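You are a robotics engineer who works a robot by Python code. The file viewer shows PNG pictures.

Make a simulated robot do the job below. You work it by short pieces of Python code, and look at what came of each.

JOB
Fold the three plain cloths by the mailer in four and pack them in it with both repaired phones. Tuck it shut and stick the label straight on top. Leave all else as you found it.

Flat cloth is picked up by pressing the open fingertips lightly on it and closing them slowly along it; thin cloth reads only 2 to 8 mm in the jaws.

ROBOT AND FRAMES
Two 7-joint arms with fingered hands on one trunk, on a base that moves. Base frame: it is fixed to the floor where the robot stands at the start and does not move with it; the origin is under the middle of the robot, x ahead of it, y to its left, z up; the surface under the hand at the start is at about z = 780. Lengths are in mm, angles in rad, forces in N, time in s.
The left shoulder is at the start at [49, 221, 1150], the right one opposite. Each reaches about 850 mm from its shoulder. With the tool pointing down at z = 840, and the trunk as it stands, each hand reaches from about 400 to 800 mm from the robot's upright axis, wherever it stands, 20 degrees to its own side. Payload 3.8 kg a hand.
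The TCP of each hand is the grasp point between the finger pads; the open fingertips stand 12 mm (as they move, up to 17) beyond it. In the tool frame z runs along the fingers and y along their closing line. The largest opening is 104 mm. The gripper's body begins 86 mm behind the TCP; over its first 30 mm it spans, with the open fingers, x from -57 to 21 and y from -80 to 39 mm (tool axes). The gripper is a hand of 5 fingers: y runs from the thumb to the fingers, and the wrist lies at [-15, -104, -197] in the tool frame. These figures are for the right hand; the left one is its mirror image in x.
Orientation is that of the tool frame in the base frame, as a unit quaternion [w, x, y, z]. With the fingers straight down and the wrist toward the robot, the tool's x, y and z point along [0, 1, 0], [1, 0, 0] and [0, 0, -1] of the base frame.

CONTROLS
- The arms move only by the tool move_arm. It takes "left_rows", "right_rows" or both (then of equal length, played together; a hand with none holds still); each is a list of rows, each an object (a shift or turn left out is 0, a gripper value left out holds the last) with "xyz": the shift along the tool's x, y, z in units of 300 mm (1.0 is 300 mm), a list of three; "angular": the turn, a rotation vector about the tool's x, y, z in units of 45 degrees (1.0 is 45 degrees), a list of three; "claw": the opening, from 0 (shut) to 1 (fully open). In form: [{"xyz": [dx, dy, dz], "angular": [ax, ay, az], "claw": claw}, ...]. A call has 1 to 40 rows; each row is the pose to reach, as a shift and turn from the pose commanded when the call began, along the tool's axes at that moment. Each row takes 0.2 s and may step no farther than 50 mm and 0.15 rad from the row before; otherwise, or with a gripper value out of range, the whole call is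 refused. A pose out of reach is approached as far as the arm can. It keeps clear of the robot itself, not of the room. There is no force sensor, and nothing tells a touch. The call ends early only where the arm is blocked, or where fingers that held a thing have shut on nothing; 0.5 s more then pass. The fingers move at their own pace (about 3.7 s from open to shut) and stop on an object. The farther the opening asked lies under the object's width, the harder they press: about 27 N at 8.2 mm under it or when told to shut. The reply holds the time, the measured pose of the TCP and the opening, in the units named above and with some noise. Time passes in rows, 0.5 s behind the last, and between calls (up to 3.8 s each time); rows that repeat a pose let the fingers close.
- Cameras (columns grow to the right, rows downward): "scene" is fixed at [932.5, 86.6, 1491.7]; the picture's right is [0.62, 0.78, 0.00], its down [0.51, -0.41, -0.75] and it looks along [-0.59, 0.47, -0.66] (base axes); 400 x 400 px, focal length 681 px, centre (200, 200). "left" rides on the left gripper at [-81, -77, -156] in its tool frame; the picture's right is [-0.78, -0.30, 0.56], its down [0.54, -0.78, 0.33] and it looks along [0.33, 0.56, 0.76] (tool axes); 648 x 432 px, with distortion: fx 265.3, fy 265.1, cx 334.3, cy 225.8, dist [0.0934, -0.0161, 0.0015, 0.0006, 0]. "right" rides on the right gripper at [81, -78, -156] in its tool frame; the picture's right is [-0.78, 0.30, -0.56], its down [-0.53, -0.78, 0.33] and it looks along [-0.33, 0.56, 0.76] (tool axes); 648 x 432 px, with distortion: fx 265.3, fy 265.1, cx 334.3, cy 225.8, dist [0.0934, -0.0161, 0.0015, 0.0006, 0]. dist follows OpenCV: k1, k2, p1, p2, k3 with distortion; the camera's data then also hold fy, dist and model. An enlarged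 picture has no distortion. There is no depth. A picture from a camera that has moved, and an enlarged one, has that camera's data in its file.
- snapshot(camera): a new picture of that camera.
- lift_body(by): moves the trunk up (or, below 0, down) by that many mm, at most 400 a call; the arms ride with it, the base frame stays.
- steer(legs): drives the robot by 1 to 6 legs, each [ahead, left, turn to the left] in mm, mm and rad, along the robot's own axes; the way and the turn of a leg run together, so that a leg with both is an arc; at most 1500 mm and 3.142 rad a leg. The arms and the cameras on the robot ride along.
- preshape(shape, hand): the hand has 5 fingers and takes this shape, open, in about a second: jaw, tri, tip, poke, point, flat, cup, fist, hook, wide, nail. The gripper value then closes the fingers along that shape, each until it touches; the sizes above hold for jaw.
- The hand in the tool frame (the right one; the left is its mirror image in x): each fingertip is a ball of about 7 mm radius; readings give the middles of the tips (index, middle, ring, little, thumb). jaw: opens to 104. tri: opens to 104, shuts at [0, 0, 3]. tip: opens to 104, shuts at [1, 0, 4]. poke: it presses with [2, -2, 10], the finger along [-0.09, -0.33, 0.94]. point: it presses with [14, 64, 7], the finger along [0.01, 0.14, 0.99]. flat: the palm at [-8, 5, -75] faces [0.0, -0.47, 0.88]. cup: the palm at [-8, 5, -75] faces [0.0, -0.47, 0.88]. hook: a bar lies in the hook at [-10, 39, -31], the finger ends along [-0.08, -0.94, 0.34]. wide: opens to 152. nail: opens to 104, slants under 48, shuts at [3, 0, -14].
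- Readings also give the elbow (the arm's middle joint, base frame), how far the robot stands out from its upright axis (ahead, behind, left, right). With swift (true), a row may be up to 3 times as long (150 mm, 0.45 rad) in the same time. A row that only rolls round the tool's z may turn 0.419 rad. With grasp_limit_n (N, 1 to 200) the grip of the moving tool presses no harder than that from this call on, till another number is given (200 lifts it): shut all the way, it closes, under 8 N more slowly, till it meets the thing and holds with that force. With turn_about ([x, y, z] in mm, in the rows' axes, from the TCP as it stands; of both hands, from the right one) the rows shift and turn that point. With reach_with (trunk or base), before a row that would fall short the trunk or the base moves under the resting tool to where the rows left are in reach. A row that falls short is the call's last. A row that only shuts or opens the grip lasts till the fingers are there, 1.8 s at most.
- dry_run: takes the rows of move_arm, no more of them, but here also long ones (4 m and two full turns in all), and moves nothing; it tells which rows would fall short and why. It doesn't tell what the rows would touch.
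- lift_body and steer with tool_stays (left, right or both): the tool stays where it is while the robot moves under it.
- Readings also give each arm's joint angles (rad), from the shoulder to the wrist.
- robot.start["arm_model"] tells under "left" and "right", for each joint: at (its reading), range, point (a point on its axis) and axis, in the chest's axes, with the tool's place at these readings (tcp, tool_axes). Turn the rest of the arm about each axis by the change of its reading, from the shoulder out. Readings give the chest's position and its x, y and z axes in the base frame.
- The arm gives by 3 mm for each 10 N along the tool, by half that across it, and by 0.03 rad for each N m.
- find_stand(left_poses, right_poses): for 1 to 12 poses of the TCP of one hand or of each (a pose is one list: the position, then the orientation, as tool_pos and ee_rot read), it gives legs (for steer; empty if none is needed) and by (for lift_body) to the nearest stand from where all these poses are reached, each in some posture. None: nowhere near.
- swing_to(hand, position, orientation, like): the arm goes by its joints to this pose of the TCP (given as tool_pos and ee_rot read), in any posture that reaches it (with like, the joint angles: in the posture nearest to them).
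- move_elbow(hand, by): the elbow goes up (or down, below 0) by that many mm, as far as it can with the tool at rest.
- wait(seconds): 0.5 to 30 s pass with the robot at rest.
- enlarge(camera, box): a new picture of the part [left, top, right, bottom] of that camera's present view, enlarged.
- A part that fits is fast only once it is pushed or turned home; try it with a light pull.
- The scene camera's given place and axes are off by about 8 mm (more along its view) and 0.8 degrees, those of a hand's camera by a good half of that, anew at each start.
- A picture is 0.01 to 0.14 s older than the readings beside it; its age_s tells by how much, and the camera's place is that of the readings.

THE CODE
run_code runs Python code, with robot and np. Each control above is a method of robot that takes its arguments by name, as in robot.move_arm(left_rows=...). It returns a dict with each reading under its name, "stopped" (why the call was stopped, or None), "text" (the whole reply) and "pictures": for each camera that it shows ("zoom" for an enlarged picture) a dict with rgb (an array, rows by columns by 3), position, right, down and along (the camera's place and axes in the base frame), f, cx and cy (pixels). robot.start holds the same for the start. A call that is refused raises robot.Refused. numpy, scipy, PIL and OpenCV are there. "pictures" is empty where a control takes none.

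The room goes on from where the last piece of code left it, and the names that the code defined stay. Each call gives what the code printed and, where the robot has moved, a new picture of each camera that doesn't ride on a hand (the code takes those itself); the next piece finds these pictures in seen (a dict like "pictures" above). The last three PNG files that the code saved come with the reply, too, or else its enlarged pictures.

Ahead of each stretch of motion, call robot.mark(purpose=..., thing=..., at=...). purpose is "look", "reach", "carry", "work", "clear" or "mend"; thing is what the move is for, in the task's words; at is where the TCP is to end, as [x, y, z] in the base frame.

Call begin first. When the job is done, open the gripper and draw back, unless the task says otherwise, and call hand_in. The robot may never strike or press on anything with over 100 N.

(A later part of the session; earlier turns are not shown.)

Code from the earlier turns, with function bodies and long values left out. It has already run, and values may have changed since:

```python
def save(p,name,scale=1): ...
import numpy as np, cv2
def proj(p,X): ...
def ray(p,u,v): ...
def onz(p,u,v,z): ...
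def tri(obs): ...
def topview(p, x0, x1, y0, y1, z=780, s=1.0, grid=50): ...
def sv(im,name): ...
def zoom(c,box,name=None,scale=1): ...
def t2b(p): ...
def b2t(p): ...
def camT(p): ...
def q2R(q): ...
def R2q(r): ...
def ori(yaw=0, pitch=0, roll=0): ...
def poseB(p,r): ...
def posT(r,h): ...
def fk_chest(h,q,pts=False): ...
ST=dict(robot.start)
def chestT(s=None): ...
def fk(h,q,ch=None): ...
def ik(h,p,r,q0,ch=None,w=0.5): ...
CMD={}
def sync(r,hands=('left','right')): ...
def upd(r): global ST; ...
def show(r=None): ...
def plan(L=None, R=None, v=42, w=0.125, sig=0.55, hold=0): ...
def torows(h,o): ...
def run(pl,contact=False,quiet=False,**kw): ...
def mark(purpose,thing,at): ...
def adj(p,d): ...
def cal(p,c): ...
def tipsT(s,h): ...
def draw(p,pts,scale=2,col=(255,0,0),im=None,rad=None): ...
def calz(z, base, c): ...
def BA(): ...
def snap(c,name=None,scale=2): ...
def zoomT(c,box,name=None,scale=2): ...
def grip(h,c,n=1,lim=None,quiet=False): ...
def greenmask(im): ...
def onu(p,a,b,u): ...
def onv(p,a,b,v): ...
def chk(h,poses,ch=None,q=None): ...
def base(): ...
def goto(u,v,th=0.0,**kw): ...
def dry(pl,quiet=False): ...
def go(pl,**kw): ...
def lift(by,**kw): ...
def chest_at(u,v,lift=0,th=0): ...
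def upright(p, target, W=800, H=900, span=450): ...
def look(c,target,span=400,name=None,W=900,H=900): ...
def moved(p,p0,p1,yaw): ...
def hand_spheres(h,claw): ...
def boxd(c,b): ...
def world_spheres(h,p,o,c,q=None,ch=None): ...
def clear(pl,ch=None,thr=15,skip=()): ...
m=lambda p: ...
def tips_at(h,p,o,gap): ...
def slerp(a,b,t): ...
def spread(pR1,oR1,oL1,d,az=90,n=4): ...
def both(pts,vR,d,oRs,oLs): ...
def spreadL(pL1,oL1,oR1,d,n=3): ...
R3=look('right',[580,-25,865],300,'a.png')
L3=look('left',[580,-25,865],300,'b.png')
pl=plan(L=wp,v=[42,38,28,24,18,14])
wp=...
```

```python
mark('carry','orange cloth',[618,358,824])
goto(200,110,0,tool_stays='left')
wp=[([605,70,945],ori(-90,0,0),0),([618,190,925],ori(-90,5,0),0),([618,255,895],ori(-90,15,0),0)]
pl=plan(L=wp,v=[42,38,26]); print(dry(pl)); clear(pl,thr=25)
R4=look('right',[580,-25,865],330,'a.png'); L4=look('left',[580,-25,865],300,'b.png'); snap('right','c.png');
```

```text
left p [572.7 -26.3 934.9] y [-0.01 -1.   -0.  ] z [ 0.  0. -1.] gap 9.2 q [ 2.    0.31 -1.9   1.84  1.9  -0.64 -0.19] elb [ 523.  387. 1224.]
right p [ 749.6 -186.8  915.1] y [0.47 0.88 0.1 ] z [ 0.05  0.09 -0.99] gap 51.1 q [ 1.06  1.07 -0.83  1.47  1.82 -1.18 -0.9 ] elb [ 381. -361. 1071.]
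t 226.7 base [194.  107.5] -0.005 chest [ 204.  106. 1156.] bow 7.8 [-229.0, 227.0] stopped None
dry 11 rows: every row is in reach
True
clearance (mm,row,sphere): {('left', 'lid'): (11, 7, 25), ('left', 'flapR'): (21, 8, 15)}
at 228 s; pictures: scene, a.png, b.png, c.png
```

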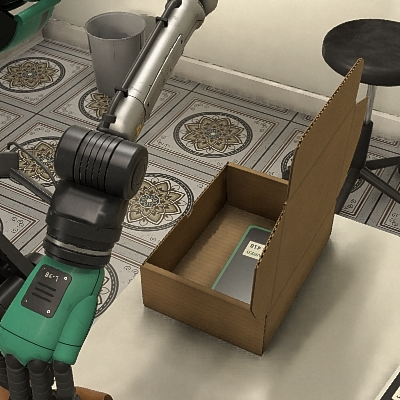

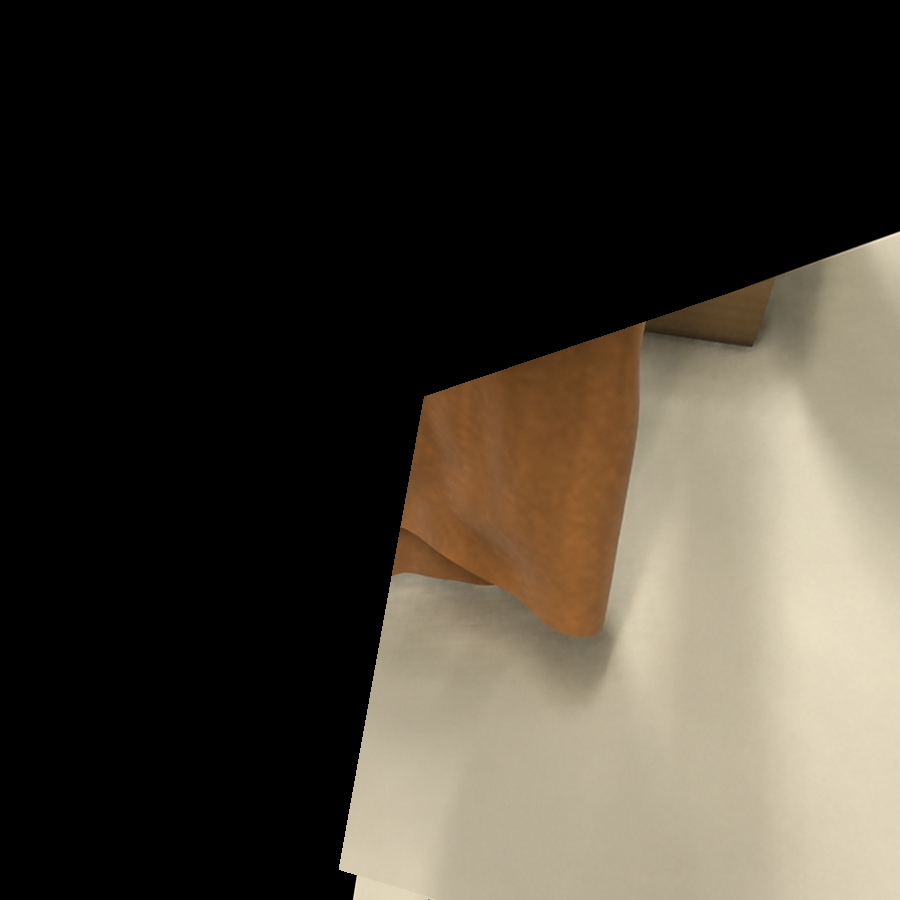

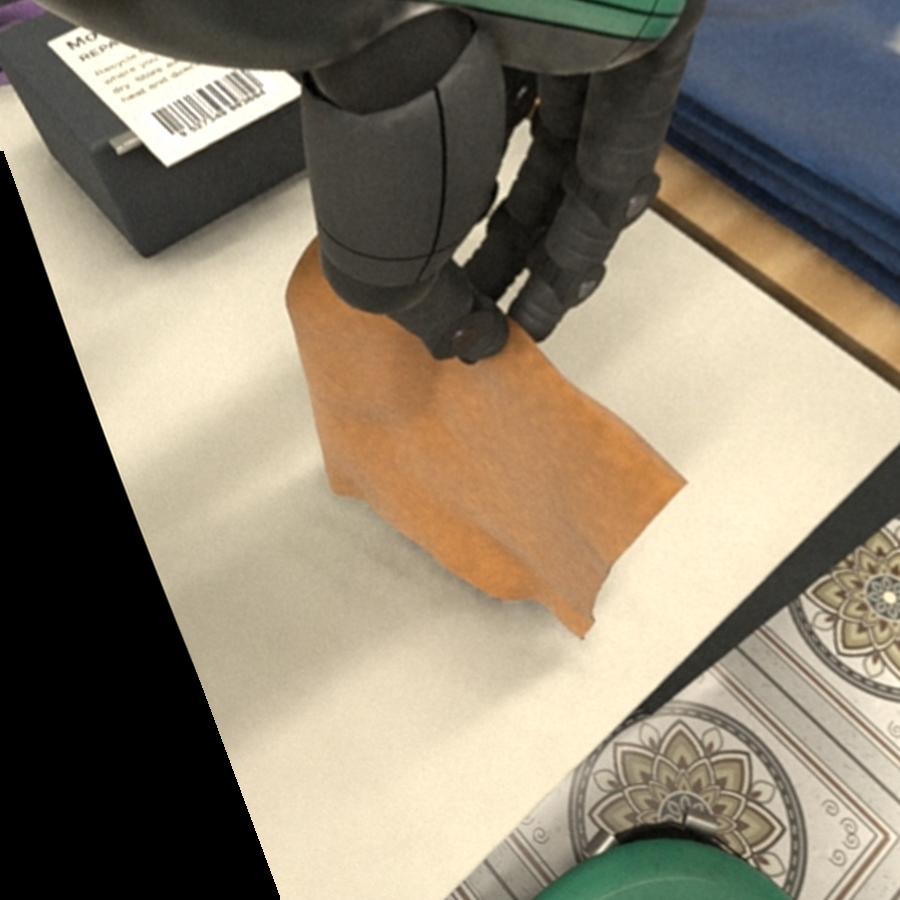

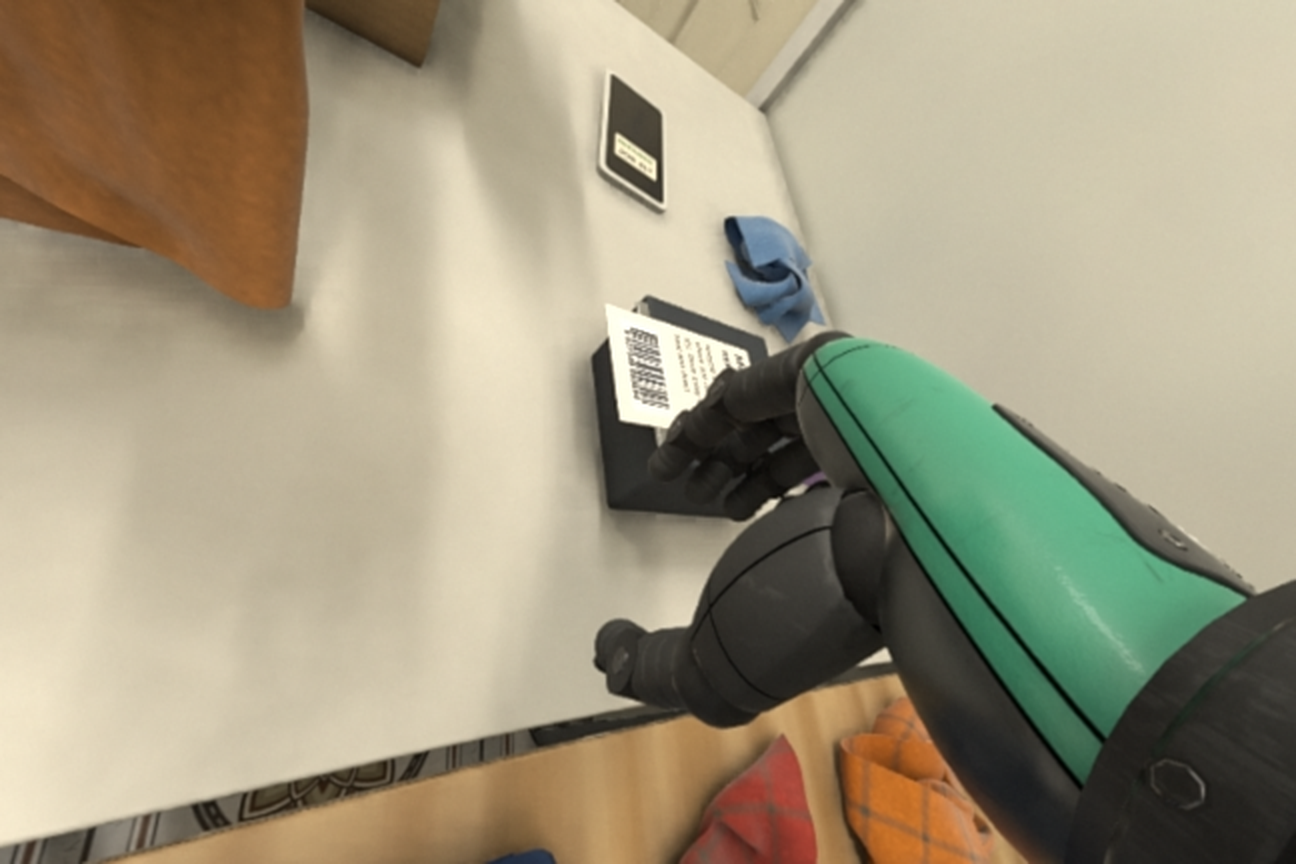

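```python
wp=[([603,70,945],ori(-90,0,3),0),([616,190,925],ori(-90,5,3),0),([616,262,892],ori(-90,15,3),0)]
pl=plan(L=wp,v=[42,34,22]); clear(pl,thr=25); r=go(pl)
S1=look('scene',[616,260,850],330,'a.png'); L5=look('left',[616,230,860],330,'b.png'); R5=look('right',[616,200,860],400,'c.png')
```

```text
clearance (mm,row,sphere): {('left', 'lid'): (23, 7, 25)}
left p [615.7 262.4 891.7] y [-0.   -0.97  0.26] z [ 0.05 -0.26 -0.97] gap 9.2 q [ 1.68  1.27 -1.81  1.96  2.35 -0.83 -1.34] elb [ 360.  597. 1140.]
right p [ 749.8 -186.7  915. ] y [0.47 0.88 0.1 ] z [ 0.05  0.09 -0.99] gap 51.1 q [ 1.06  1.07 -0.83  1.47  1.82 -1.18 -0.9 ] elb [ 381. -361. 1070.]
t 231.3 base [194.  107.5] -0.005 chest [ 205.  107. 1156.] bow 7.9 [-229.0, 227.0] stopped None
at 232 s; pictures: scene, a.png, b.png, c.png
```

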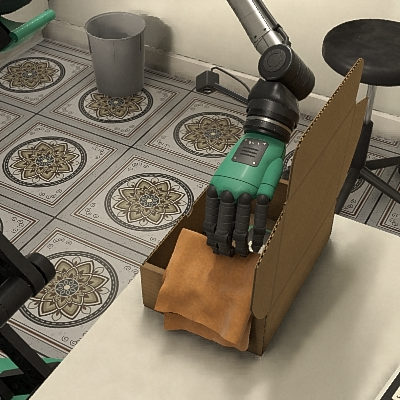

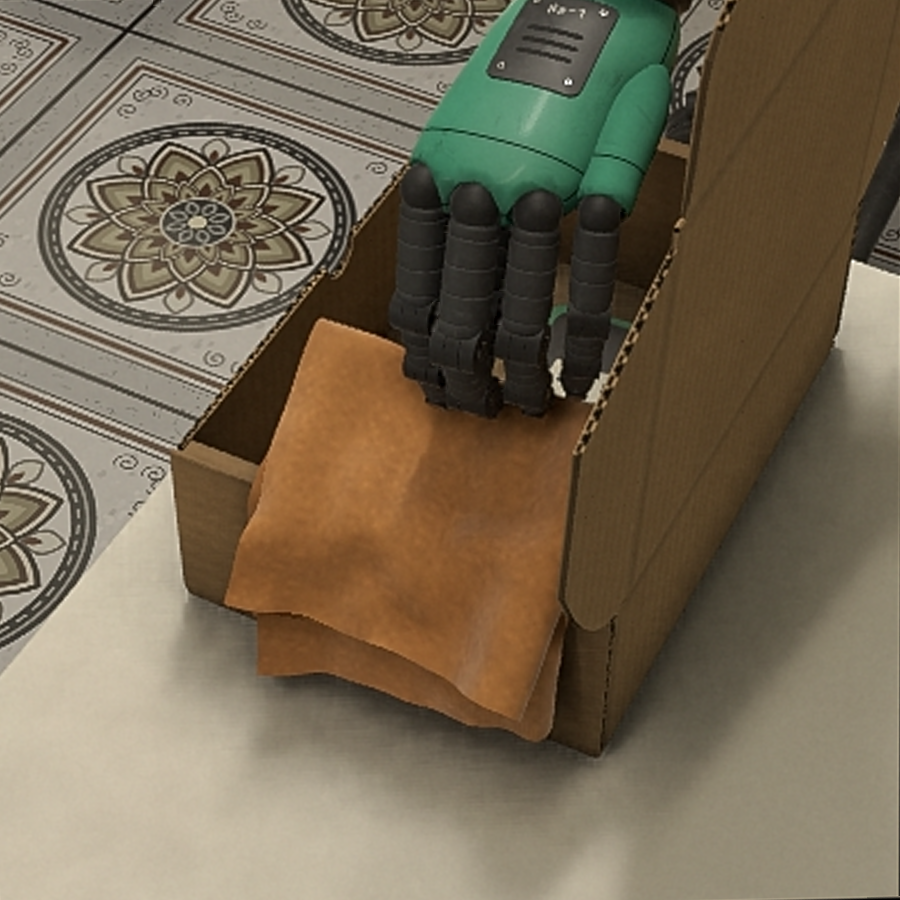

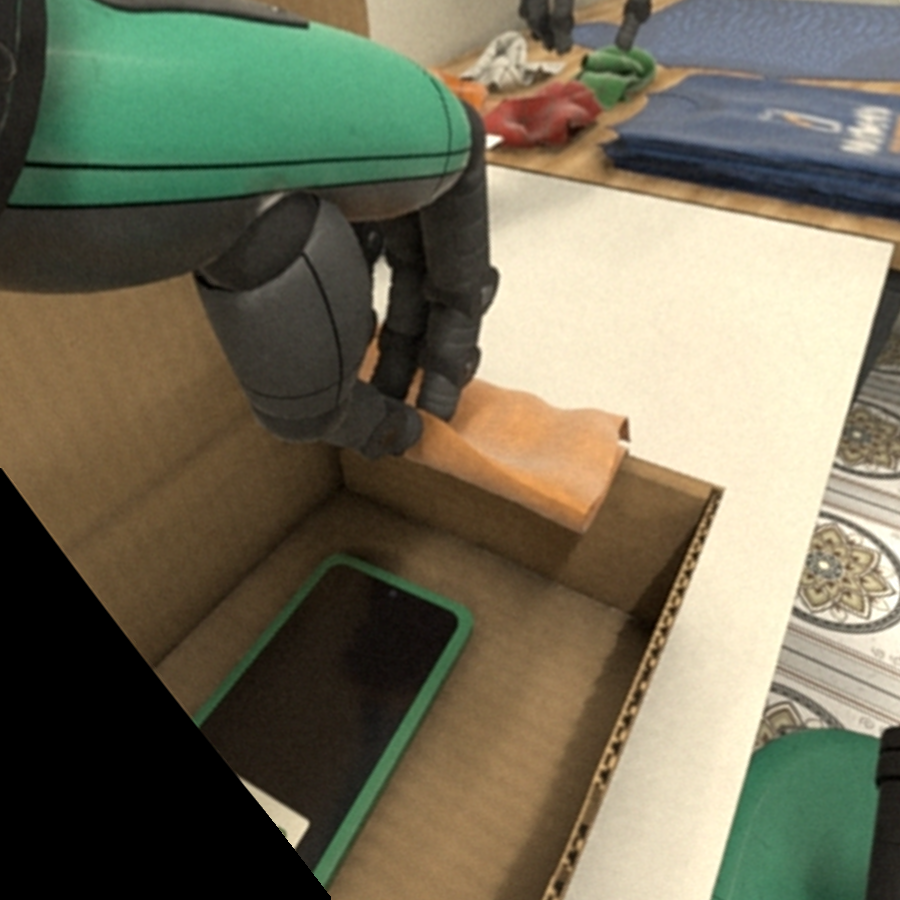

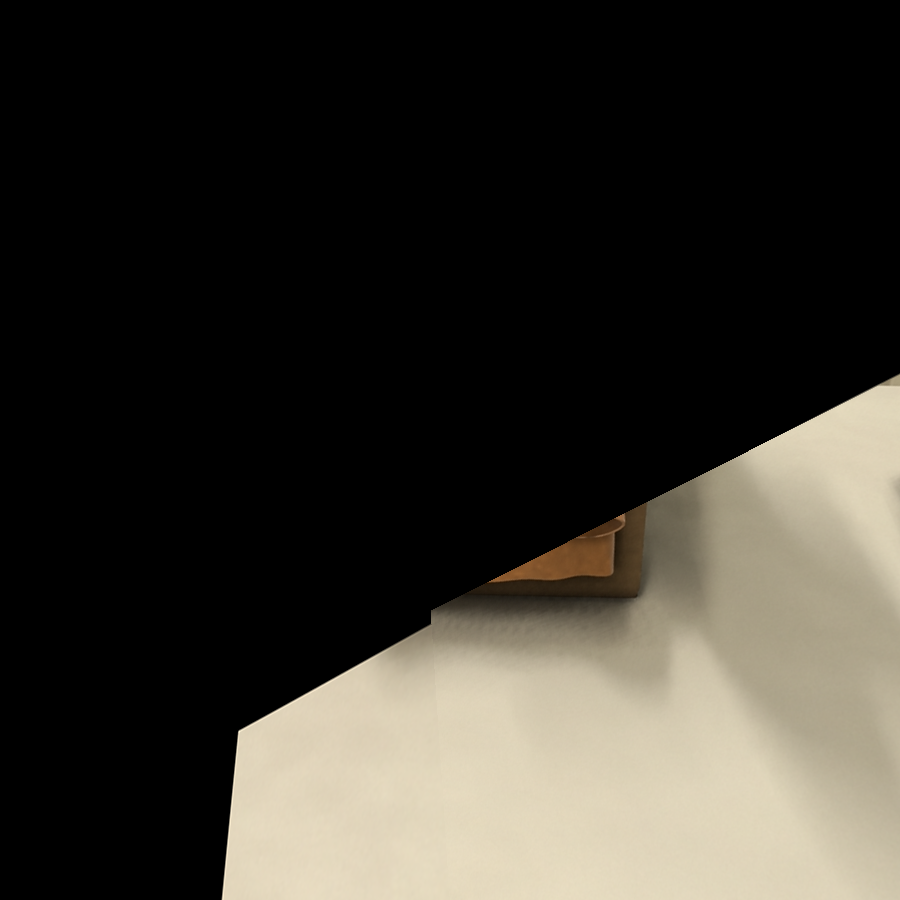

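```python
wp=[([615,305,855],ori(-90,20,2),0),([615,333,832],ori(-90,20,1),0),([615,358,825],ori(-90,18,0),0)]
pl=plan(L=wp,v=[22,16,12]); clear(pl,thr=25); r=go(pl)
S1=look('scene',[616,300,820],330,'a.png'); L5=look('left',[616,300,810],330,'b.png')
```

```text
clearance (mm,row,sphere): {('left', 'lid'): (22, 2, 25), ('left', 'flapL'): (14, 7, 25), ('left', 'wallL'): (22, 8, 19)}
left p [615.5 357.7 824.8] y [ 0.   -0.95  0.31] z [-0.   -0.31 -0.95] gap 9.2 q [ 1.51  1.31 -1.83  1.66  2.58 -1.02 -1.76] elb [ 346.  602. 1124.]
right p [ 749.8 -186.5  914.9] y [0.47 0.88 0.1 ] z [ 0.05  0.09 -0.99] gap 51.1 q [ 1.06  1.07 -0.83  1.47  1.82 -1.18 -0.9 ] elb [ 381. -361. 1071.]
t 234.3 base [194.  107.5] -0.005 chest [ 205.  107. 1157.] bow 7.8 [-229.0, 227.0] stopped None
at 234 s; pictures: scene, a.png, b.png
```

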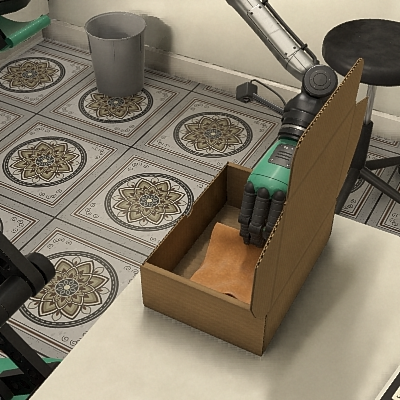

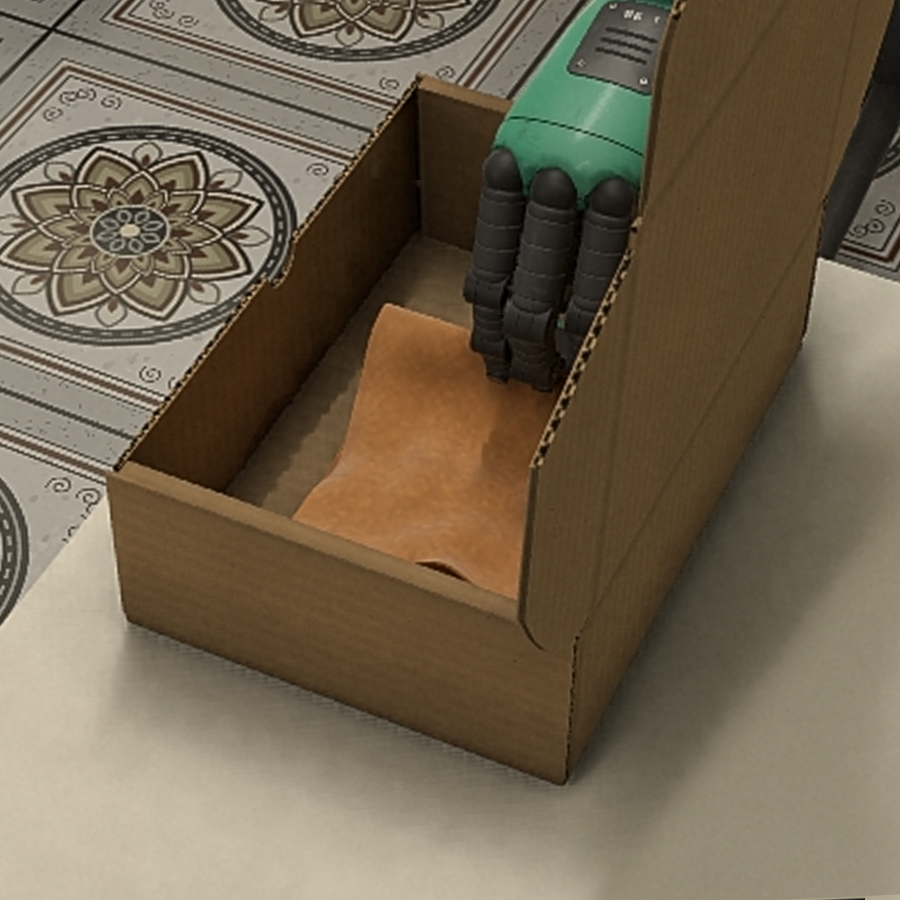

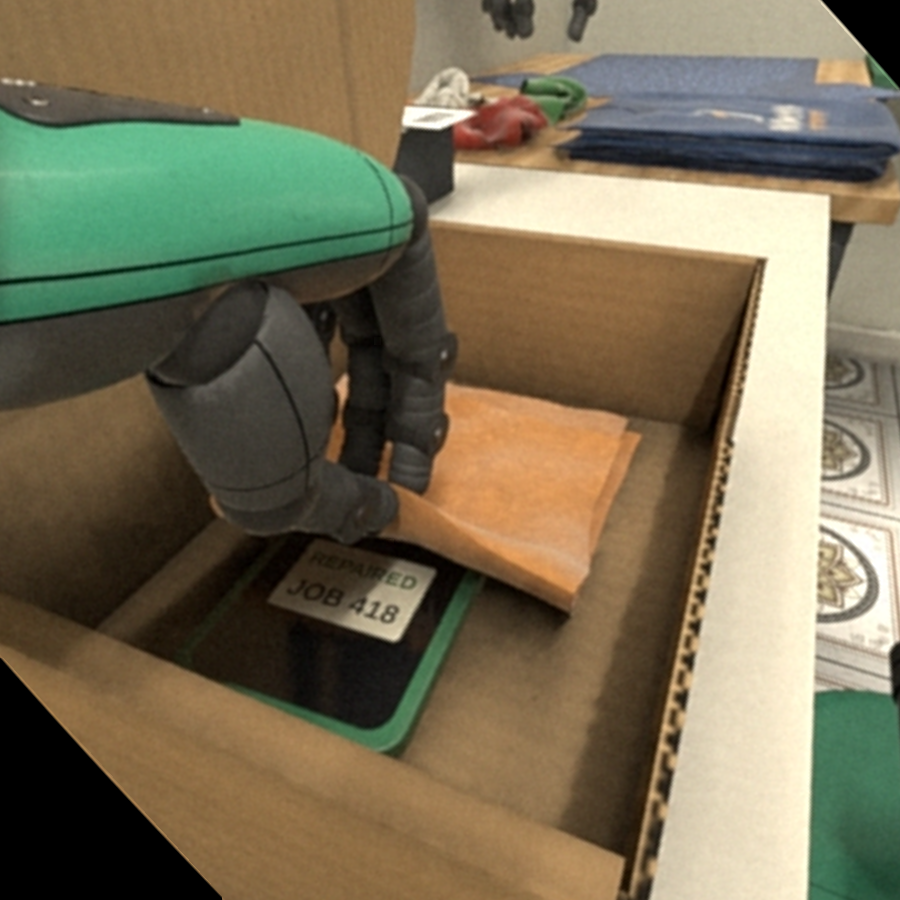

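```python
pl=plan(L=[([615,363,817],ori(-90,18,0),0,2)],v=8); r=go(pl,quiet=True)
mark('clear','orange cloth',[605,345,925])
pl=plan(L=[([615,364,817],None,0.2,4),([614,366,830],ori(-90,14,0),0.25,2),([610,360,880],ori(-88,8,2),0.3),([600,345,925],ori(-80,5,3),0.35)],v=[8,10,30,35]); clear(pl,thr=20); r=go(pl)
S1=look('scene',[616,300,820],330,'a.png'); L5=look('left',[616,300,810],330,'b.png')
print('right in box');q=chk('right',[([850,100,800],ori(0,0,0)),([750,50,900],ori(0,0,0)),([620,150,930],ori(0,0,0)),([618,335,900],ori(0,0,0)),([618,335,820],ori(0,0,0))])
print(robot.start['arm_model']['right']['range'])
```

```text
clearance (mm,row,sphere): {('left', 'flapL'): (14, 4, 25), ('left', 'wallL'): (12, 3, 19)}
left p [600.2 344.7 924.6] y [ 0.18 -0.98  0.09] z [ 0.07 -0.08 -0.99] gap 36.3 q [ 1.72  1.52 -1.7   2.08  2.11 -0.97 -1.05] elb [ 292.  617. 1148.]
right p [ 750.  -186.4  914.8] y [0.47 0.88 0.1 ] z [ 0.05  0.09 -0.99] gap 51.1 q [ 1.06  1.07 -0.83  1.47  1.82 -1.18 -0.9 ] elb [ 381. -361. 1071.]
t 238.2 base [194.  107.5] -0.005 chest [ 205.  107. 1157.] bow 7.8 [-229.0, 227.0] stopped None
right in box
right [850 100 800] err 0.0 0.0 q [ 1.15  0.14 -1.11  1.08  0.43 -1.15  0.89] elb [ 498. -132. 1007.] wr [746.  85. 997.]
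right [750  50 900] err 0.0 0.0 q [ 1.1   0.49 -1.02  1.8   0.52 -1.55  0.99] elb [ 472. -230. 1009.] wr [ 646.   35. 1097.]
right [620 150 930] err 0.0 0.0 q [ 1.11  0.26 -1.16  2.06  0.43 -1.92  1.29] elb [ 487. -166.  998.] wr [ 516.  135. 1127.]
right [618 335 900] err 0.0 0.0 q [ 1.24 -0.3  -1.36  1.39  0.4  -1.76  1.43] elb [ 488.   -2. 1036.] wr [ 514.  320. 1097.]
right [618 335 820] err 0.0 0.0 q [ 1.14 -0.28 -1.48  1.3   0.33 -1.61  1.49] elb [ 475.   -7. 1007.] wr [ 514.  320. 1017.]
[[-1.15192, 2.96706], [-0.40143, 2.56563], [-2.56563, 2.56563], [0.03491, 2.51327], [-2.86234, 2.86234], [-2.00713, 2.00713], [-3.00197, 3.00197]]
at 238 s; pictures: scene, a.png, b.png
```

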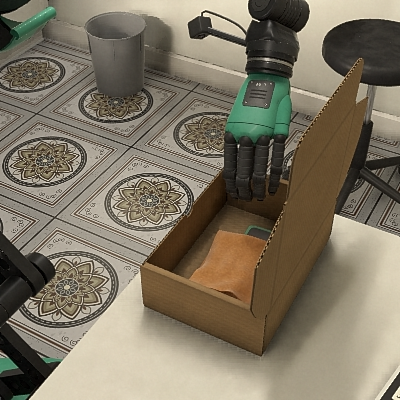

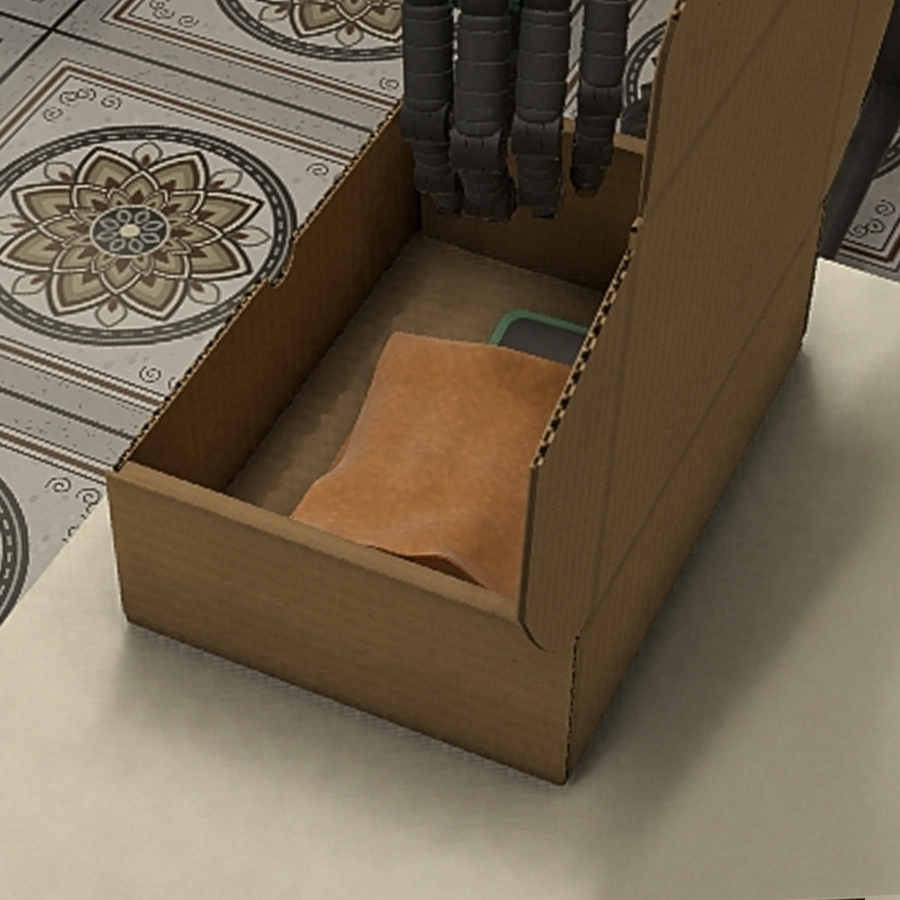

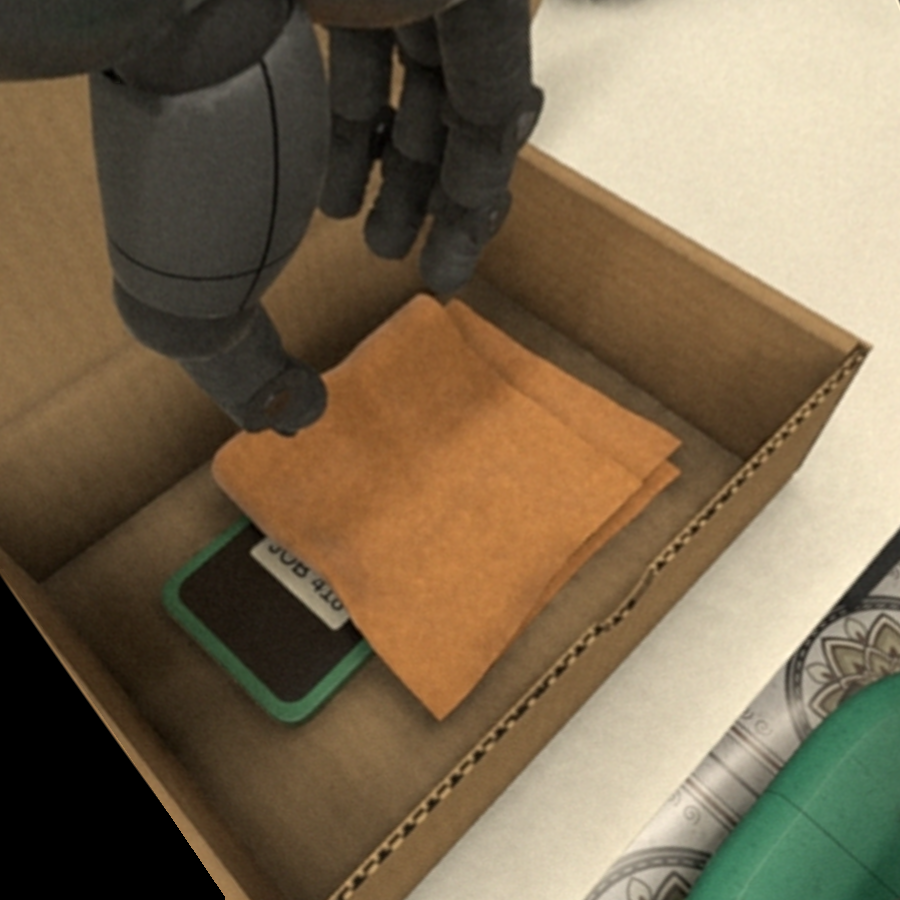

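```python
for n,(x,y,z) in dict(top=(642,484,803),c2=(682,441,793),c3=(680,472,793),fold_near=(441,719,803),fold_far=(215,465,805),far_top=(425,295,805),far_bot=(458,298,797)).items(): print(n,onz(L5,x,y,z).round())
L6=look('left',[570,250,800],110,'a.png')
Lz=zoomT('left',[230,120,500,400]); sv(topview(Lz,510,720,200,460,z=800,s=3.5),'b.png')
```

```text
top [559. 257. 803.]
c2 [563. 224. 793.]
c3 [555. 236. 793.]
fold_near [550. 369. 803.]
fold_far [674. 364. 805.]
far_top [682. 250. 805.]
far_bot [677. 236. 797.]
at 238 s; pictures: a.png, b.png
```

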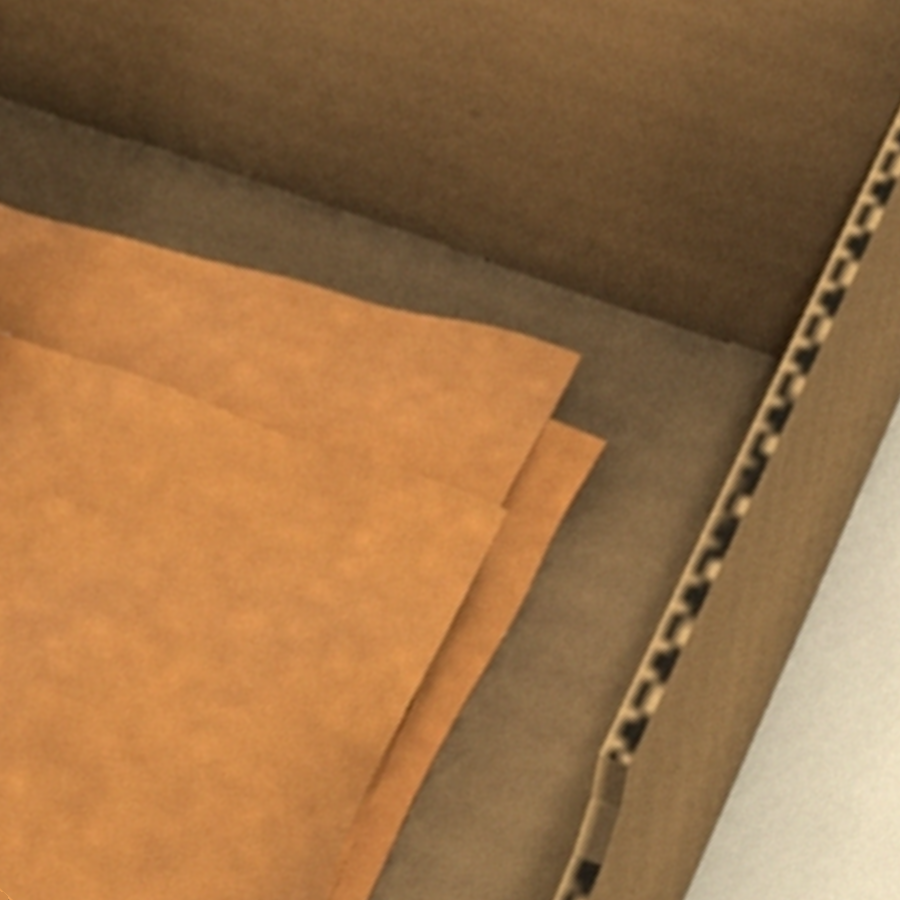

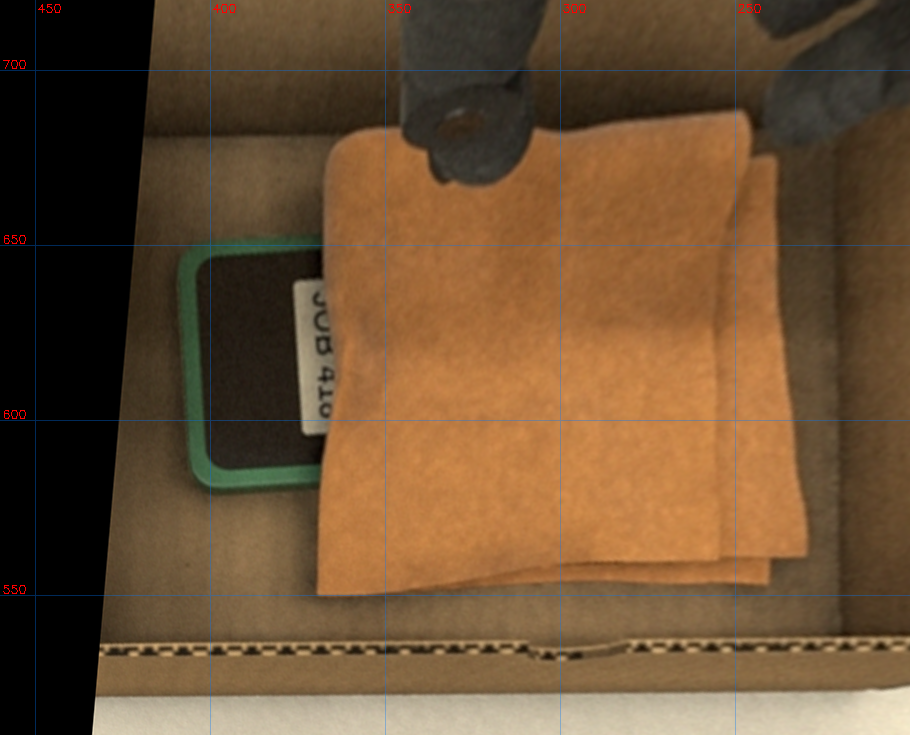

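```python
S=snap('scene'); Z=zoomT('scene',[0,200,200,400],'a.png')
for vv in (107,160,210): print(vv,onv(S,54,268,vv).round(),onv(S,30,255,vv).round(),onv(S,50,375,vv).round())
Lc=snap('left','b.png')
R6=look('right',[893,260,788],260,'c.png')
```

```text
107 [482. 107. 922.] [449. 107. 927.] [430. 107. 678.]
160 [427. 160. 845.] [388. 160. 850.] [367. 160. 568.]
210 [374. 210. 772.] [331. 210. 778.] [307. 210. 463.]
at 238 s; pictures: a.png, b.png, c.png
```

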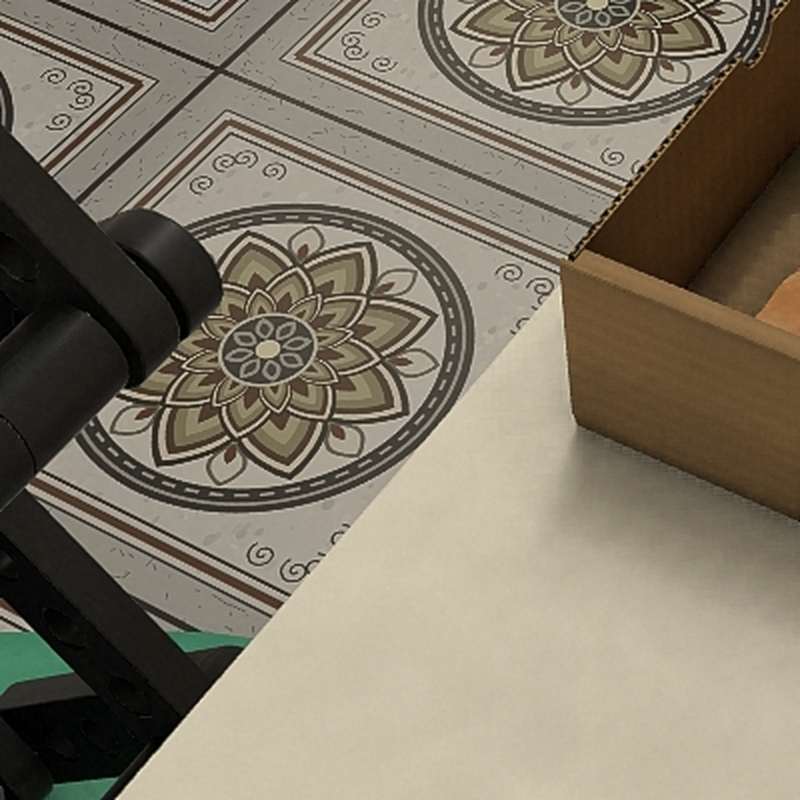

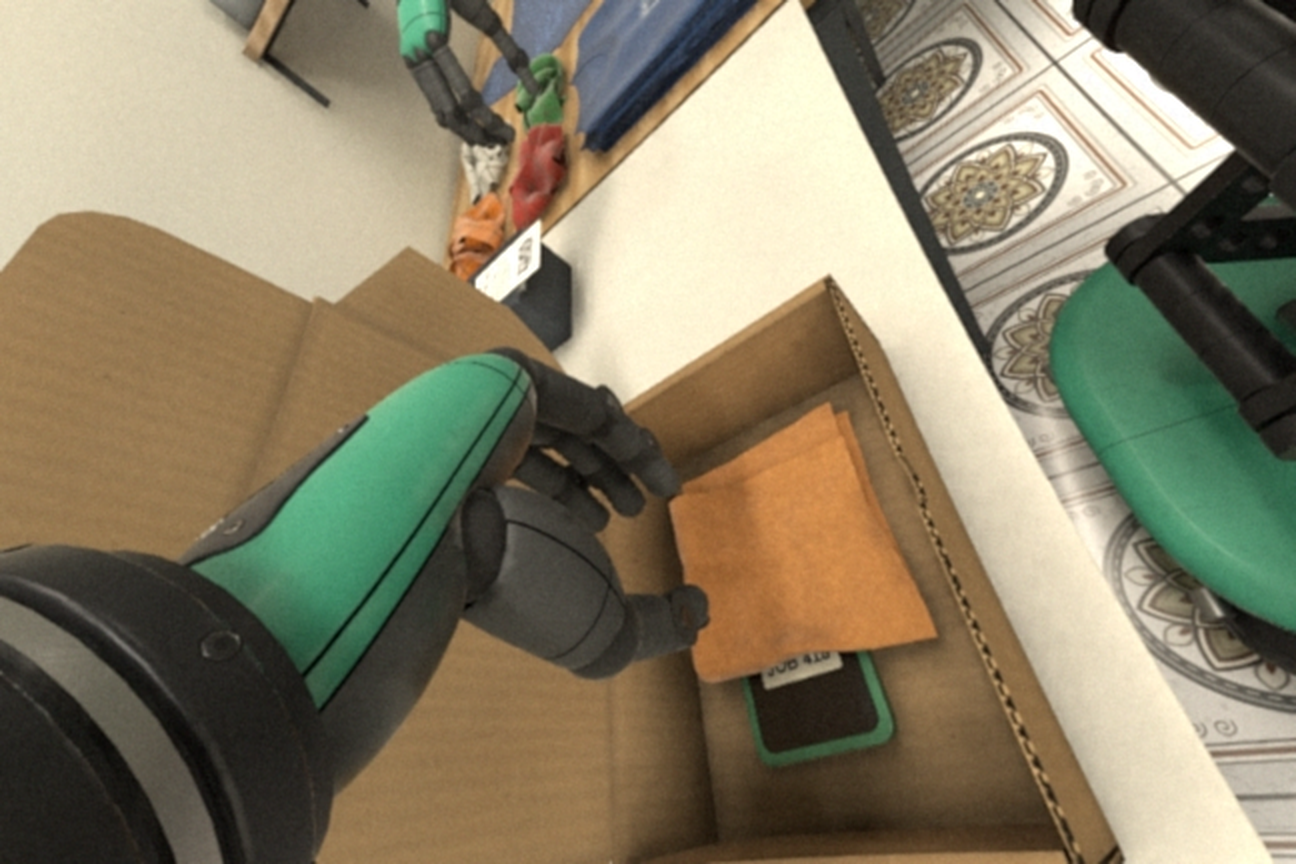

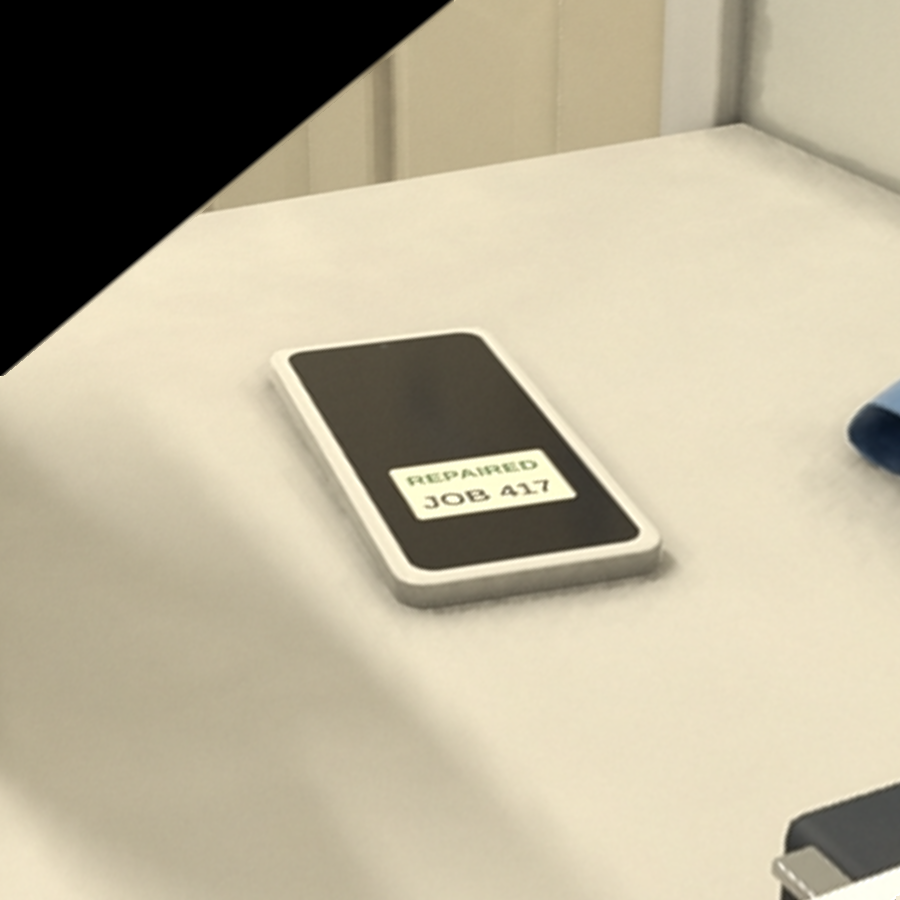

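```python
C=np.array([onz(R6,x,y,789) for x,y in[(265,351),(480,323),(667,545),(398,587)]]); print(C.round(),C.mean(0).round(1))
print(onv(Lc,1085/2,15/2,-3).round())
ax=(C[0]+C[1]-C[2]-C[3]); ax/=np.linalg.norm(ax); pc=C.mean(0)-ax*52; print(ax,pc)
def tipo(o): return o.apply([0,-7,3])
o1=ori(48,20,0); o2=ori(42,14,0)
pT=np.array([pc[0],pc[1],789+7+4])-tipo(o1); print(pT)
wp=[([800,-40,915],ori(55,12,0),0.25),([pT[0]-15,pT[1]-35,850],o1,0.0),(pT+[0,0,12],o1,0.0)]
pl=plan(R=wp,v=[45,42,20]); dry(pl); clear(pl,thr=30); chk('right',[w[:2] for w in wp]+[(pT,o1)]);
```

```text
[[873. 349. 789.]
 [944. 338. 789.]
 [917. 181. 789.]
 [844. 194. 789.]] [894.4 265.5 789. ]
[343.  -3. 745.]
[0.18 0.98 0.  ] [885.12 214.33 789.  ]
[888.84 218.45 805.21]
dry 14 rows: every row is in reach
clearance (mm,row,sphere): {('right', 'lid'): (15, 13, 26), ('right', 'flapR'): (-24, 10, 26), ('right', 'printer'): (26, 5, 16)}
right [800 -40 915] err 0.0 0.0 q [ 1.13  0.8  -0.93  1.5   1.55 -0.96 -0.52] elb [ 436. -309. 1046.] wr [ 730. -166. 1086.]
right [874. 183. 850.] err 0.0 0.0 q [ 1.2   0.16 -1.11  0.97  1.2  -0.58 -0.29] elb [ 505. -138. 1021.] wr [ 774.   50. 1000.]
right [889. 218. 817.] err 0.0 0.0 q [ 1.22 -0.07 -1.05  0.59  1.33 -0.51 -0.57] elb [ 505.  -70. 1028.] wr [789.  85. 967.]
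right [889. 218. 805.] err 0.0 0.0 q [ 1.21 -0.1  -1.02  0.52  1.37 -0.5  -0.65] elb [ 503.  -61. 1028.] wr [789.  85. 955.]
at 238 s; pictures: scene
```

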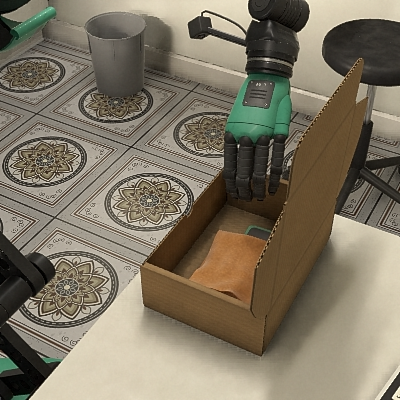

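```python
import io,contextlib
ch=chest_at(194,107.5,-100)
def quiet(f,*a,**k):
    b=io.StringIO()
    with contextlib.redirect_stdout(b): return f(*a,**k)
def reach(h,pl,ch):
    q=np.array(ST[h+'_joint angles']); worst=0; qs=[]
    for p,o,c in pl[h]:
        q,e1,e2=ik(h,p,o,q,ch); worst=max(worst,e1+100*e2); qs.append(q)
    qs=np.array(qs); return round(worst,1),qs[:,3].min().round(2),qs[:,3].max().round(2),qs[:,5].min().round(2),qs[:,1].min().round(2)
for yaw,pit,rol in [(75,20,0),(65,20,10),(55,18,15),(65,18,15),(75,18,10)]:
    o1=ori(yaw,pit,rol); pT=np.array([pc[0],pc[1],800])-tipo(o1)
    wp=[([810,-40,915],ori(65,12,5),0.25),([pT[0]-15,pT[1]-45,850],o1,0.0),(pT+[0,0,12],o1,0.0),(pT,o1,0),(pT+[-110,-110,0],o1,0),([680,0,pT[2]],o1,0)]
    pl=plan(R=wp,v=[45,42,20,10,25,25]); print((yaw,pit,rol),reach('right',pl,ch),quiet(clear,pl,ch,35))
chk('left',[CMD['left']],ch);
```

```text
(75, 20, 0) (np.float64(0.0), np.float64(0.7), np.float64(2.02), np.float64(-1.35), np.float64(0.02)) {('right', 'flapR'): (34, 13, 26), ('right', 'printer'): (25, 5, 16), ('right', 'label'): (23, 20, 24), ('right', 'shirts'): (29, 19, 28)}
(65, 20, 10) (np.float64(0.0), np.float64(0.65), np.float64(2.0), np.float64(-1.35), np.float64(0.0)) {('right', 'printer'): (21, 18, 24), ('right', 'label'): (16, 20, 24), ('right', 'shirts'): (28, 19, 28)}
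(55, 18, 15) (np.float64(0.0), np.float64(0.77), np.float64(2.04), np.float64(-1.35), np.float64(0.06)) {('right', 'flapR'): (27, 14, 26), ('right', 'printer'): (22, 18, 24), ('right', 'label'): (17, 20, 24), ('right', 'shirts'): (32, 20, 28)}
(65, 18, 15) (np.float64(0.5), np.float64(0.19), np.float64(1.92), np.float64(-1.35), np.float64(-0.18)) {('right', 'printer'): (16, 19, 24), ('right', 'label'): (13, 20, 24), ('right', 'shirts'): (29, 22, 28)}
(75, 18, 10) (np.float64(9.2), np.float64(0.19), np.float64(1.88), np.float64(-1.35), np.float64(-0.19)) {('right', 'printer'): (19, 19, 24), ('right', 'label'): (16, 21, 24)}
left [600. 345. 925.] err 0.0 0.0 q [ 1.96  1.61 -1.46  2.19  2.2  -1.21 -0.86] elb [ 301.  621. 1046.] wr [ 583.  465. 1113.]
at 238 s; pictures: none, as the robot has not moved
```

```python
o1=ori(70,20,3); pT=np.array([pc[0],pc[1],800])-tipo(o1)
mark('reach','white repaired phone',pT)
lift(-100,tool_stays='both')
wp=[([800,-60,925],ori(66,12,2),0.3),([850,70,900],ori(68,17,3),0.15),([pT[0]-6,pT[1]-30,848],o1,0.0),(pT+[0,0,16],o1,0.0)]
pl=plan(R=wp,v=[45,45,38,20]); b=clear(pl,thr=30)
if dry(pl) and all(x[0]>12 for x in b.values()):
    r=run(pl)
    R7=look('right',[pc[0],pc[1]+20,790],260,'a.png'); Rb=look('right',[1060,130,795],280,'b.png'); snap('right','c.png')
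```

```text
left p [599.7 345.  925.3] y [ 0.17 -0.98  0.09] z [ 0.07 -0.08 -0.99] gap 36.3 q [ 2.15  1.62 -1.62  2.2   2.2  -1.23 -0.85] elb [ 301.  620. 1041.]
right p [ 749.7 -186.5  916.5] y [0.47 0.88 0.1 ] z [ 0.05  0.09 -0.99] gap 51.1 q [ 1.3   1.17 -0.69  1.64  1.86 -1.36 -0.7 ] elb [ 404. -377.  989.]
t 240.5 base [194.  107.5] -0.005 chest [ 244.  106. 1049.] bow 15.9 [-129.0, 327.0] stopped None
clearance (mm,row,sphere): ok
dry 14 rows: every row is in reach
left p [600.  345.1 924.5] y [ 0.17 -0.98  0.09] z [ 0.07 -0.08 -0.99] gap 36.3 q [ 2.15  1.62 -1.62  2.2   2.2  -1.23 -0.85] elb [ 301.  620. 1040.]
right p [887.1 219.8 821.2] y [0.32 0.88 0.34] z [ 0.07  0.34 -0.94] gap 0.0 q [ 1.51  0.02 -0.96  0.72  1.63 -0.96 -0.87] elb [563. -98. 954.]
t 243.7 base [194.  107.5] -0.005 chest [ 245.  106. 1048.] bow 16.0 [-129.0, 327.0] stopped None
at 246 s; pictures: scene, a.png, b.png, c.png
```

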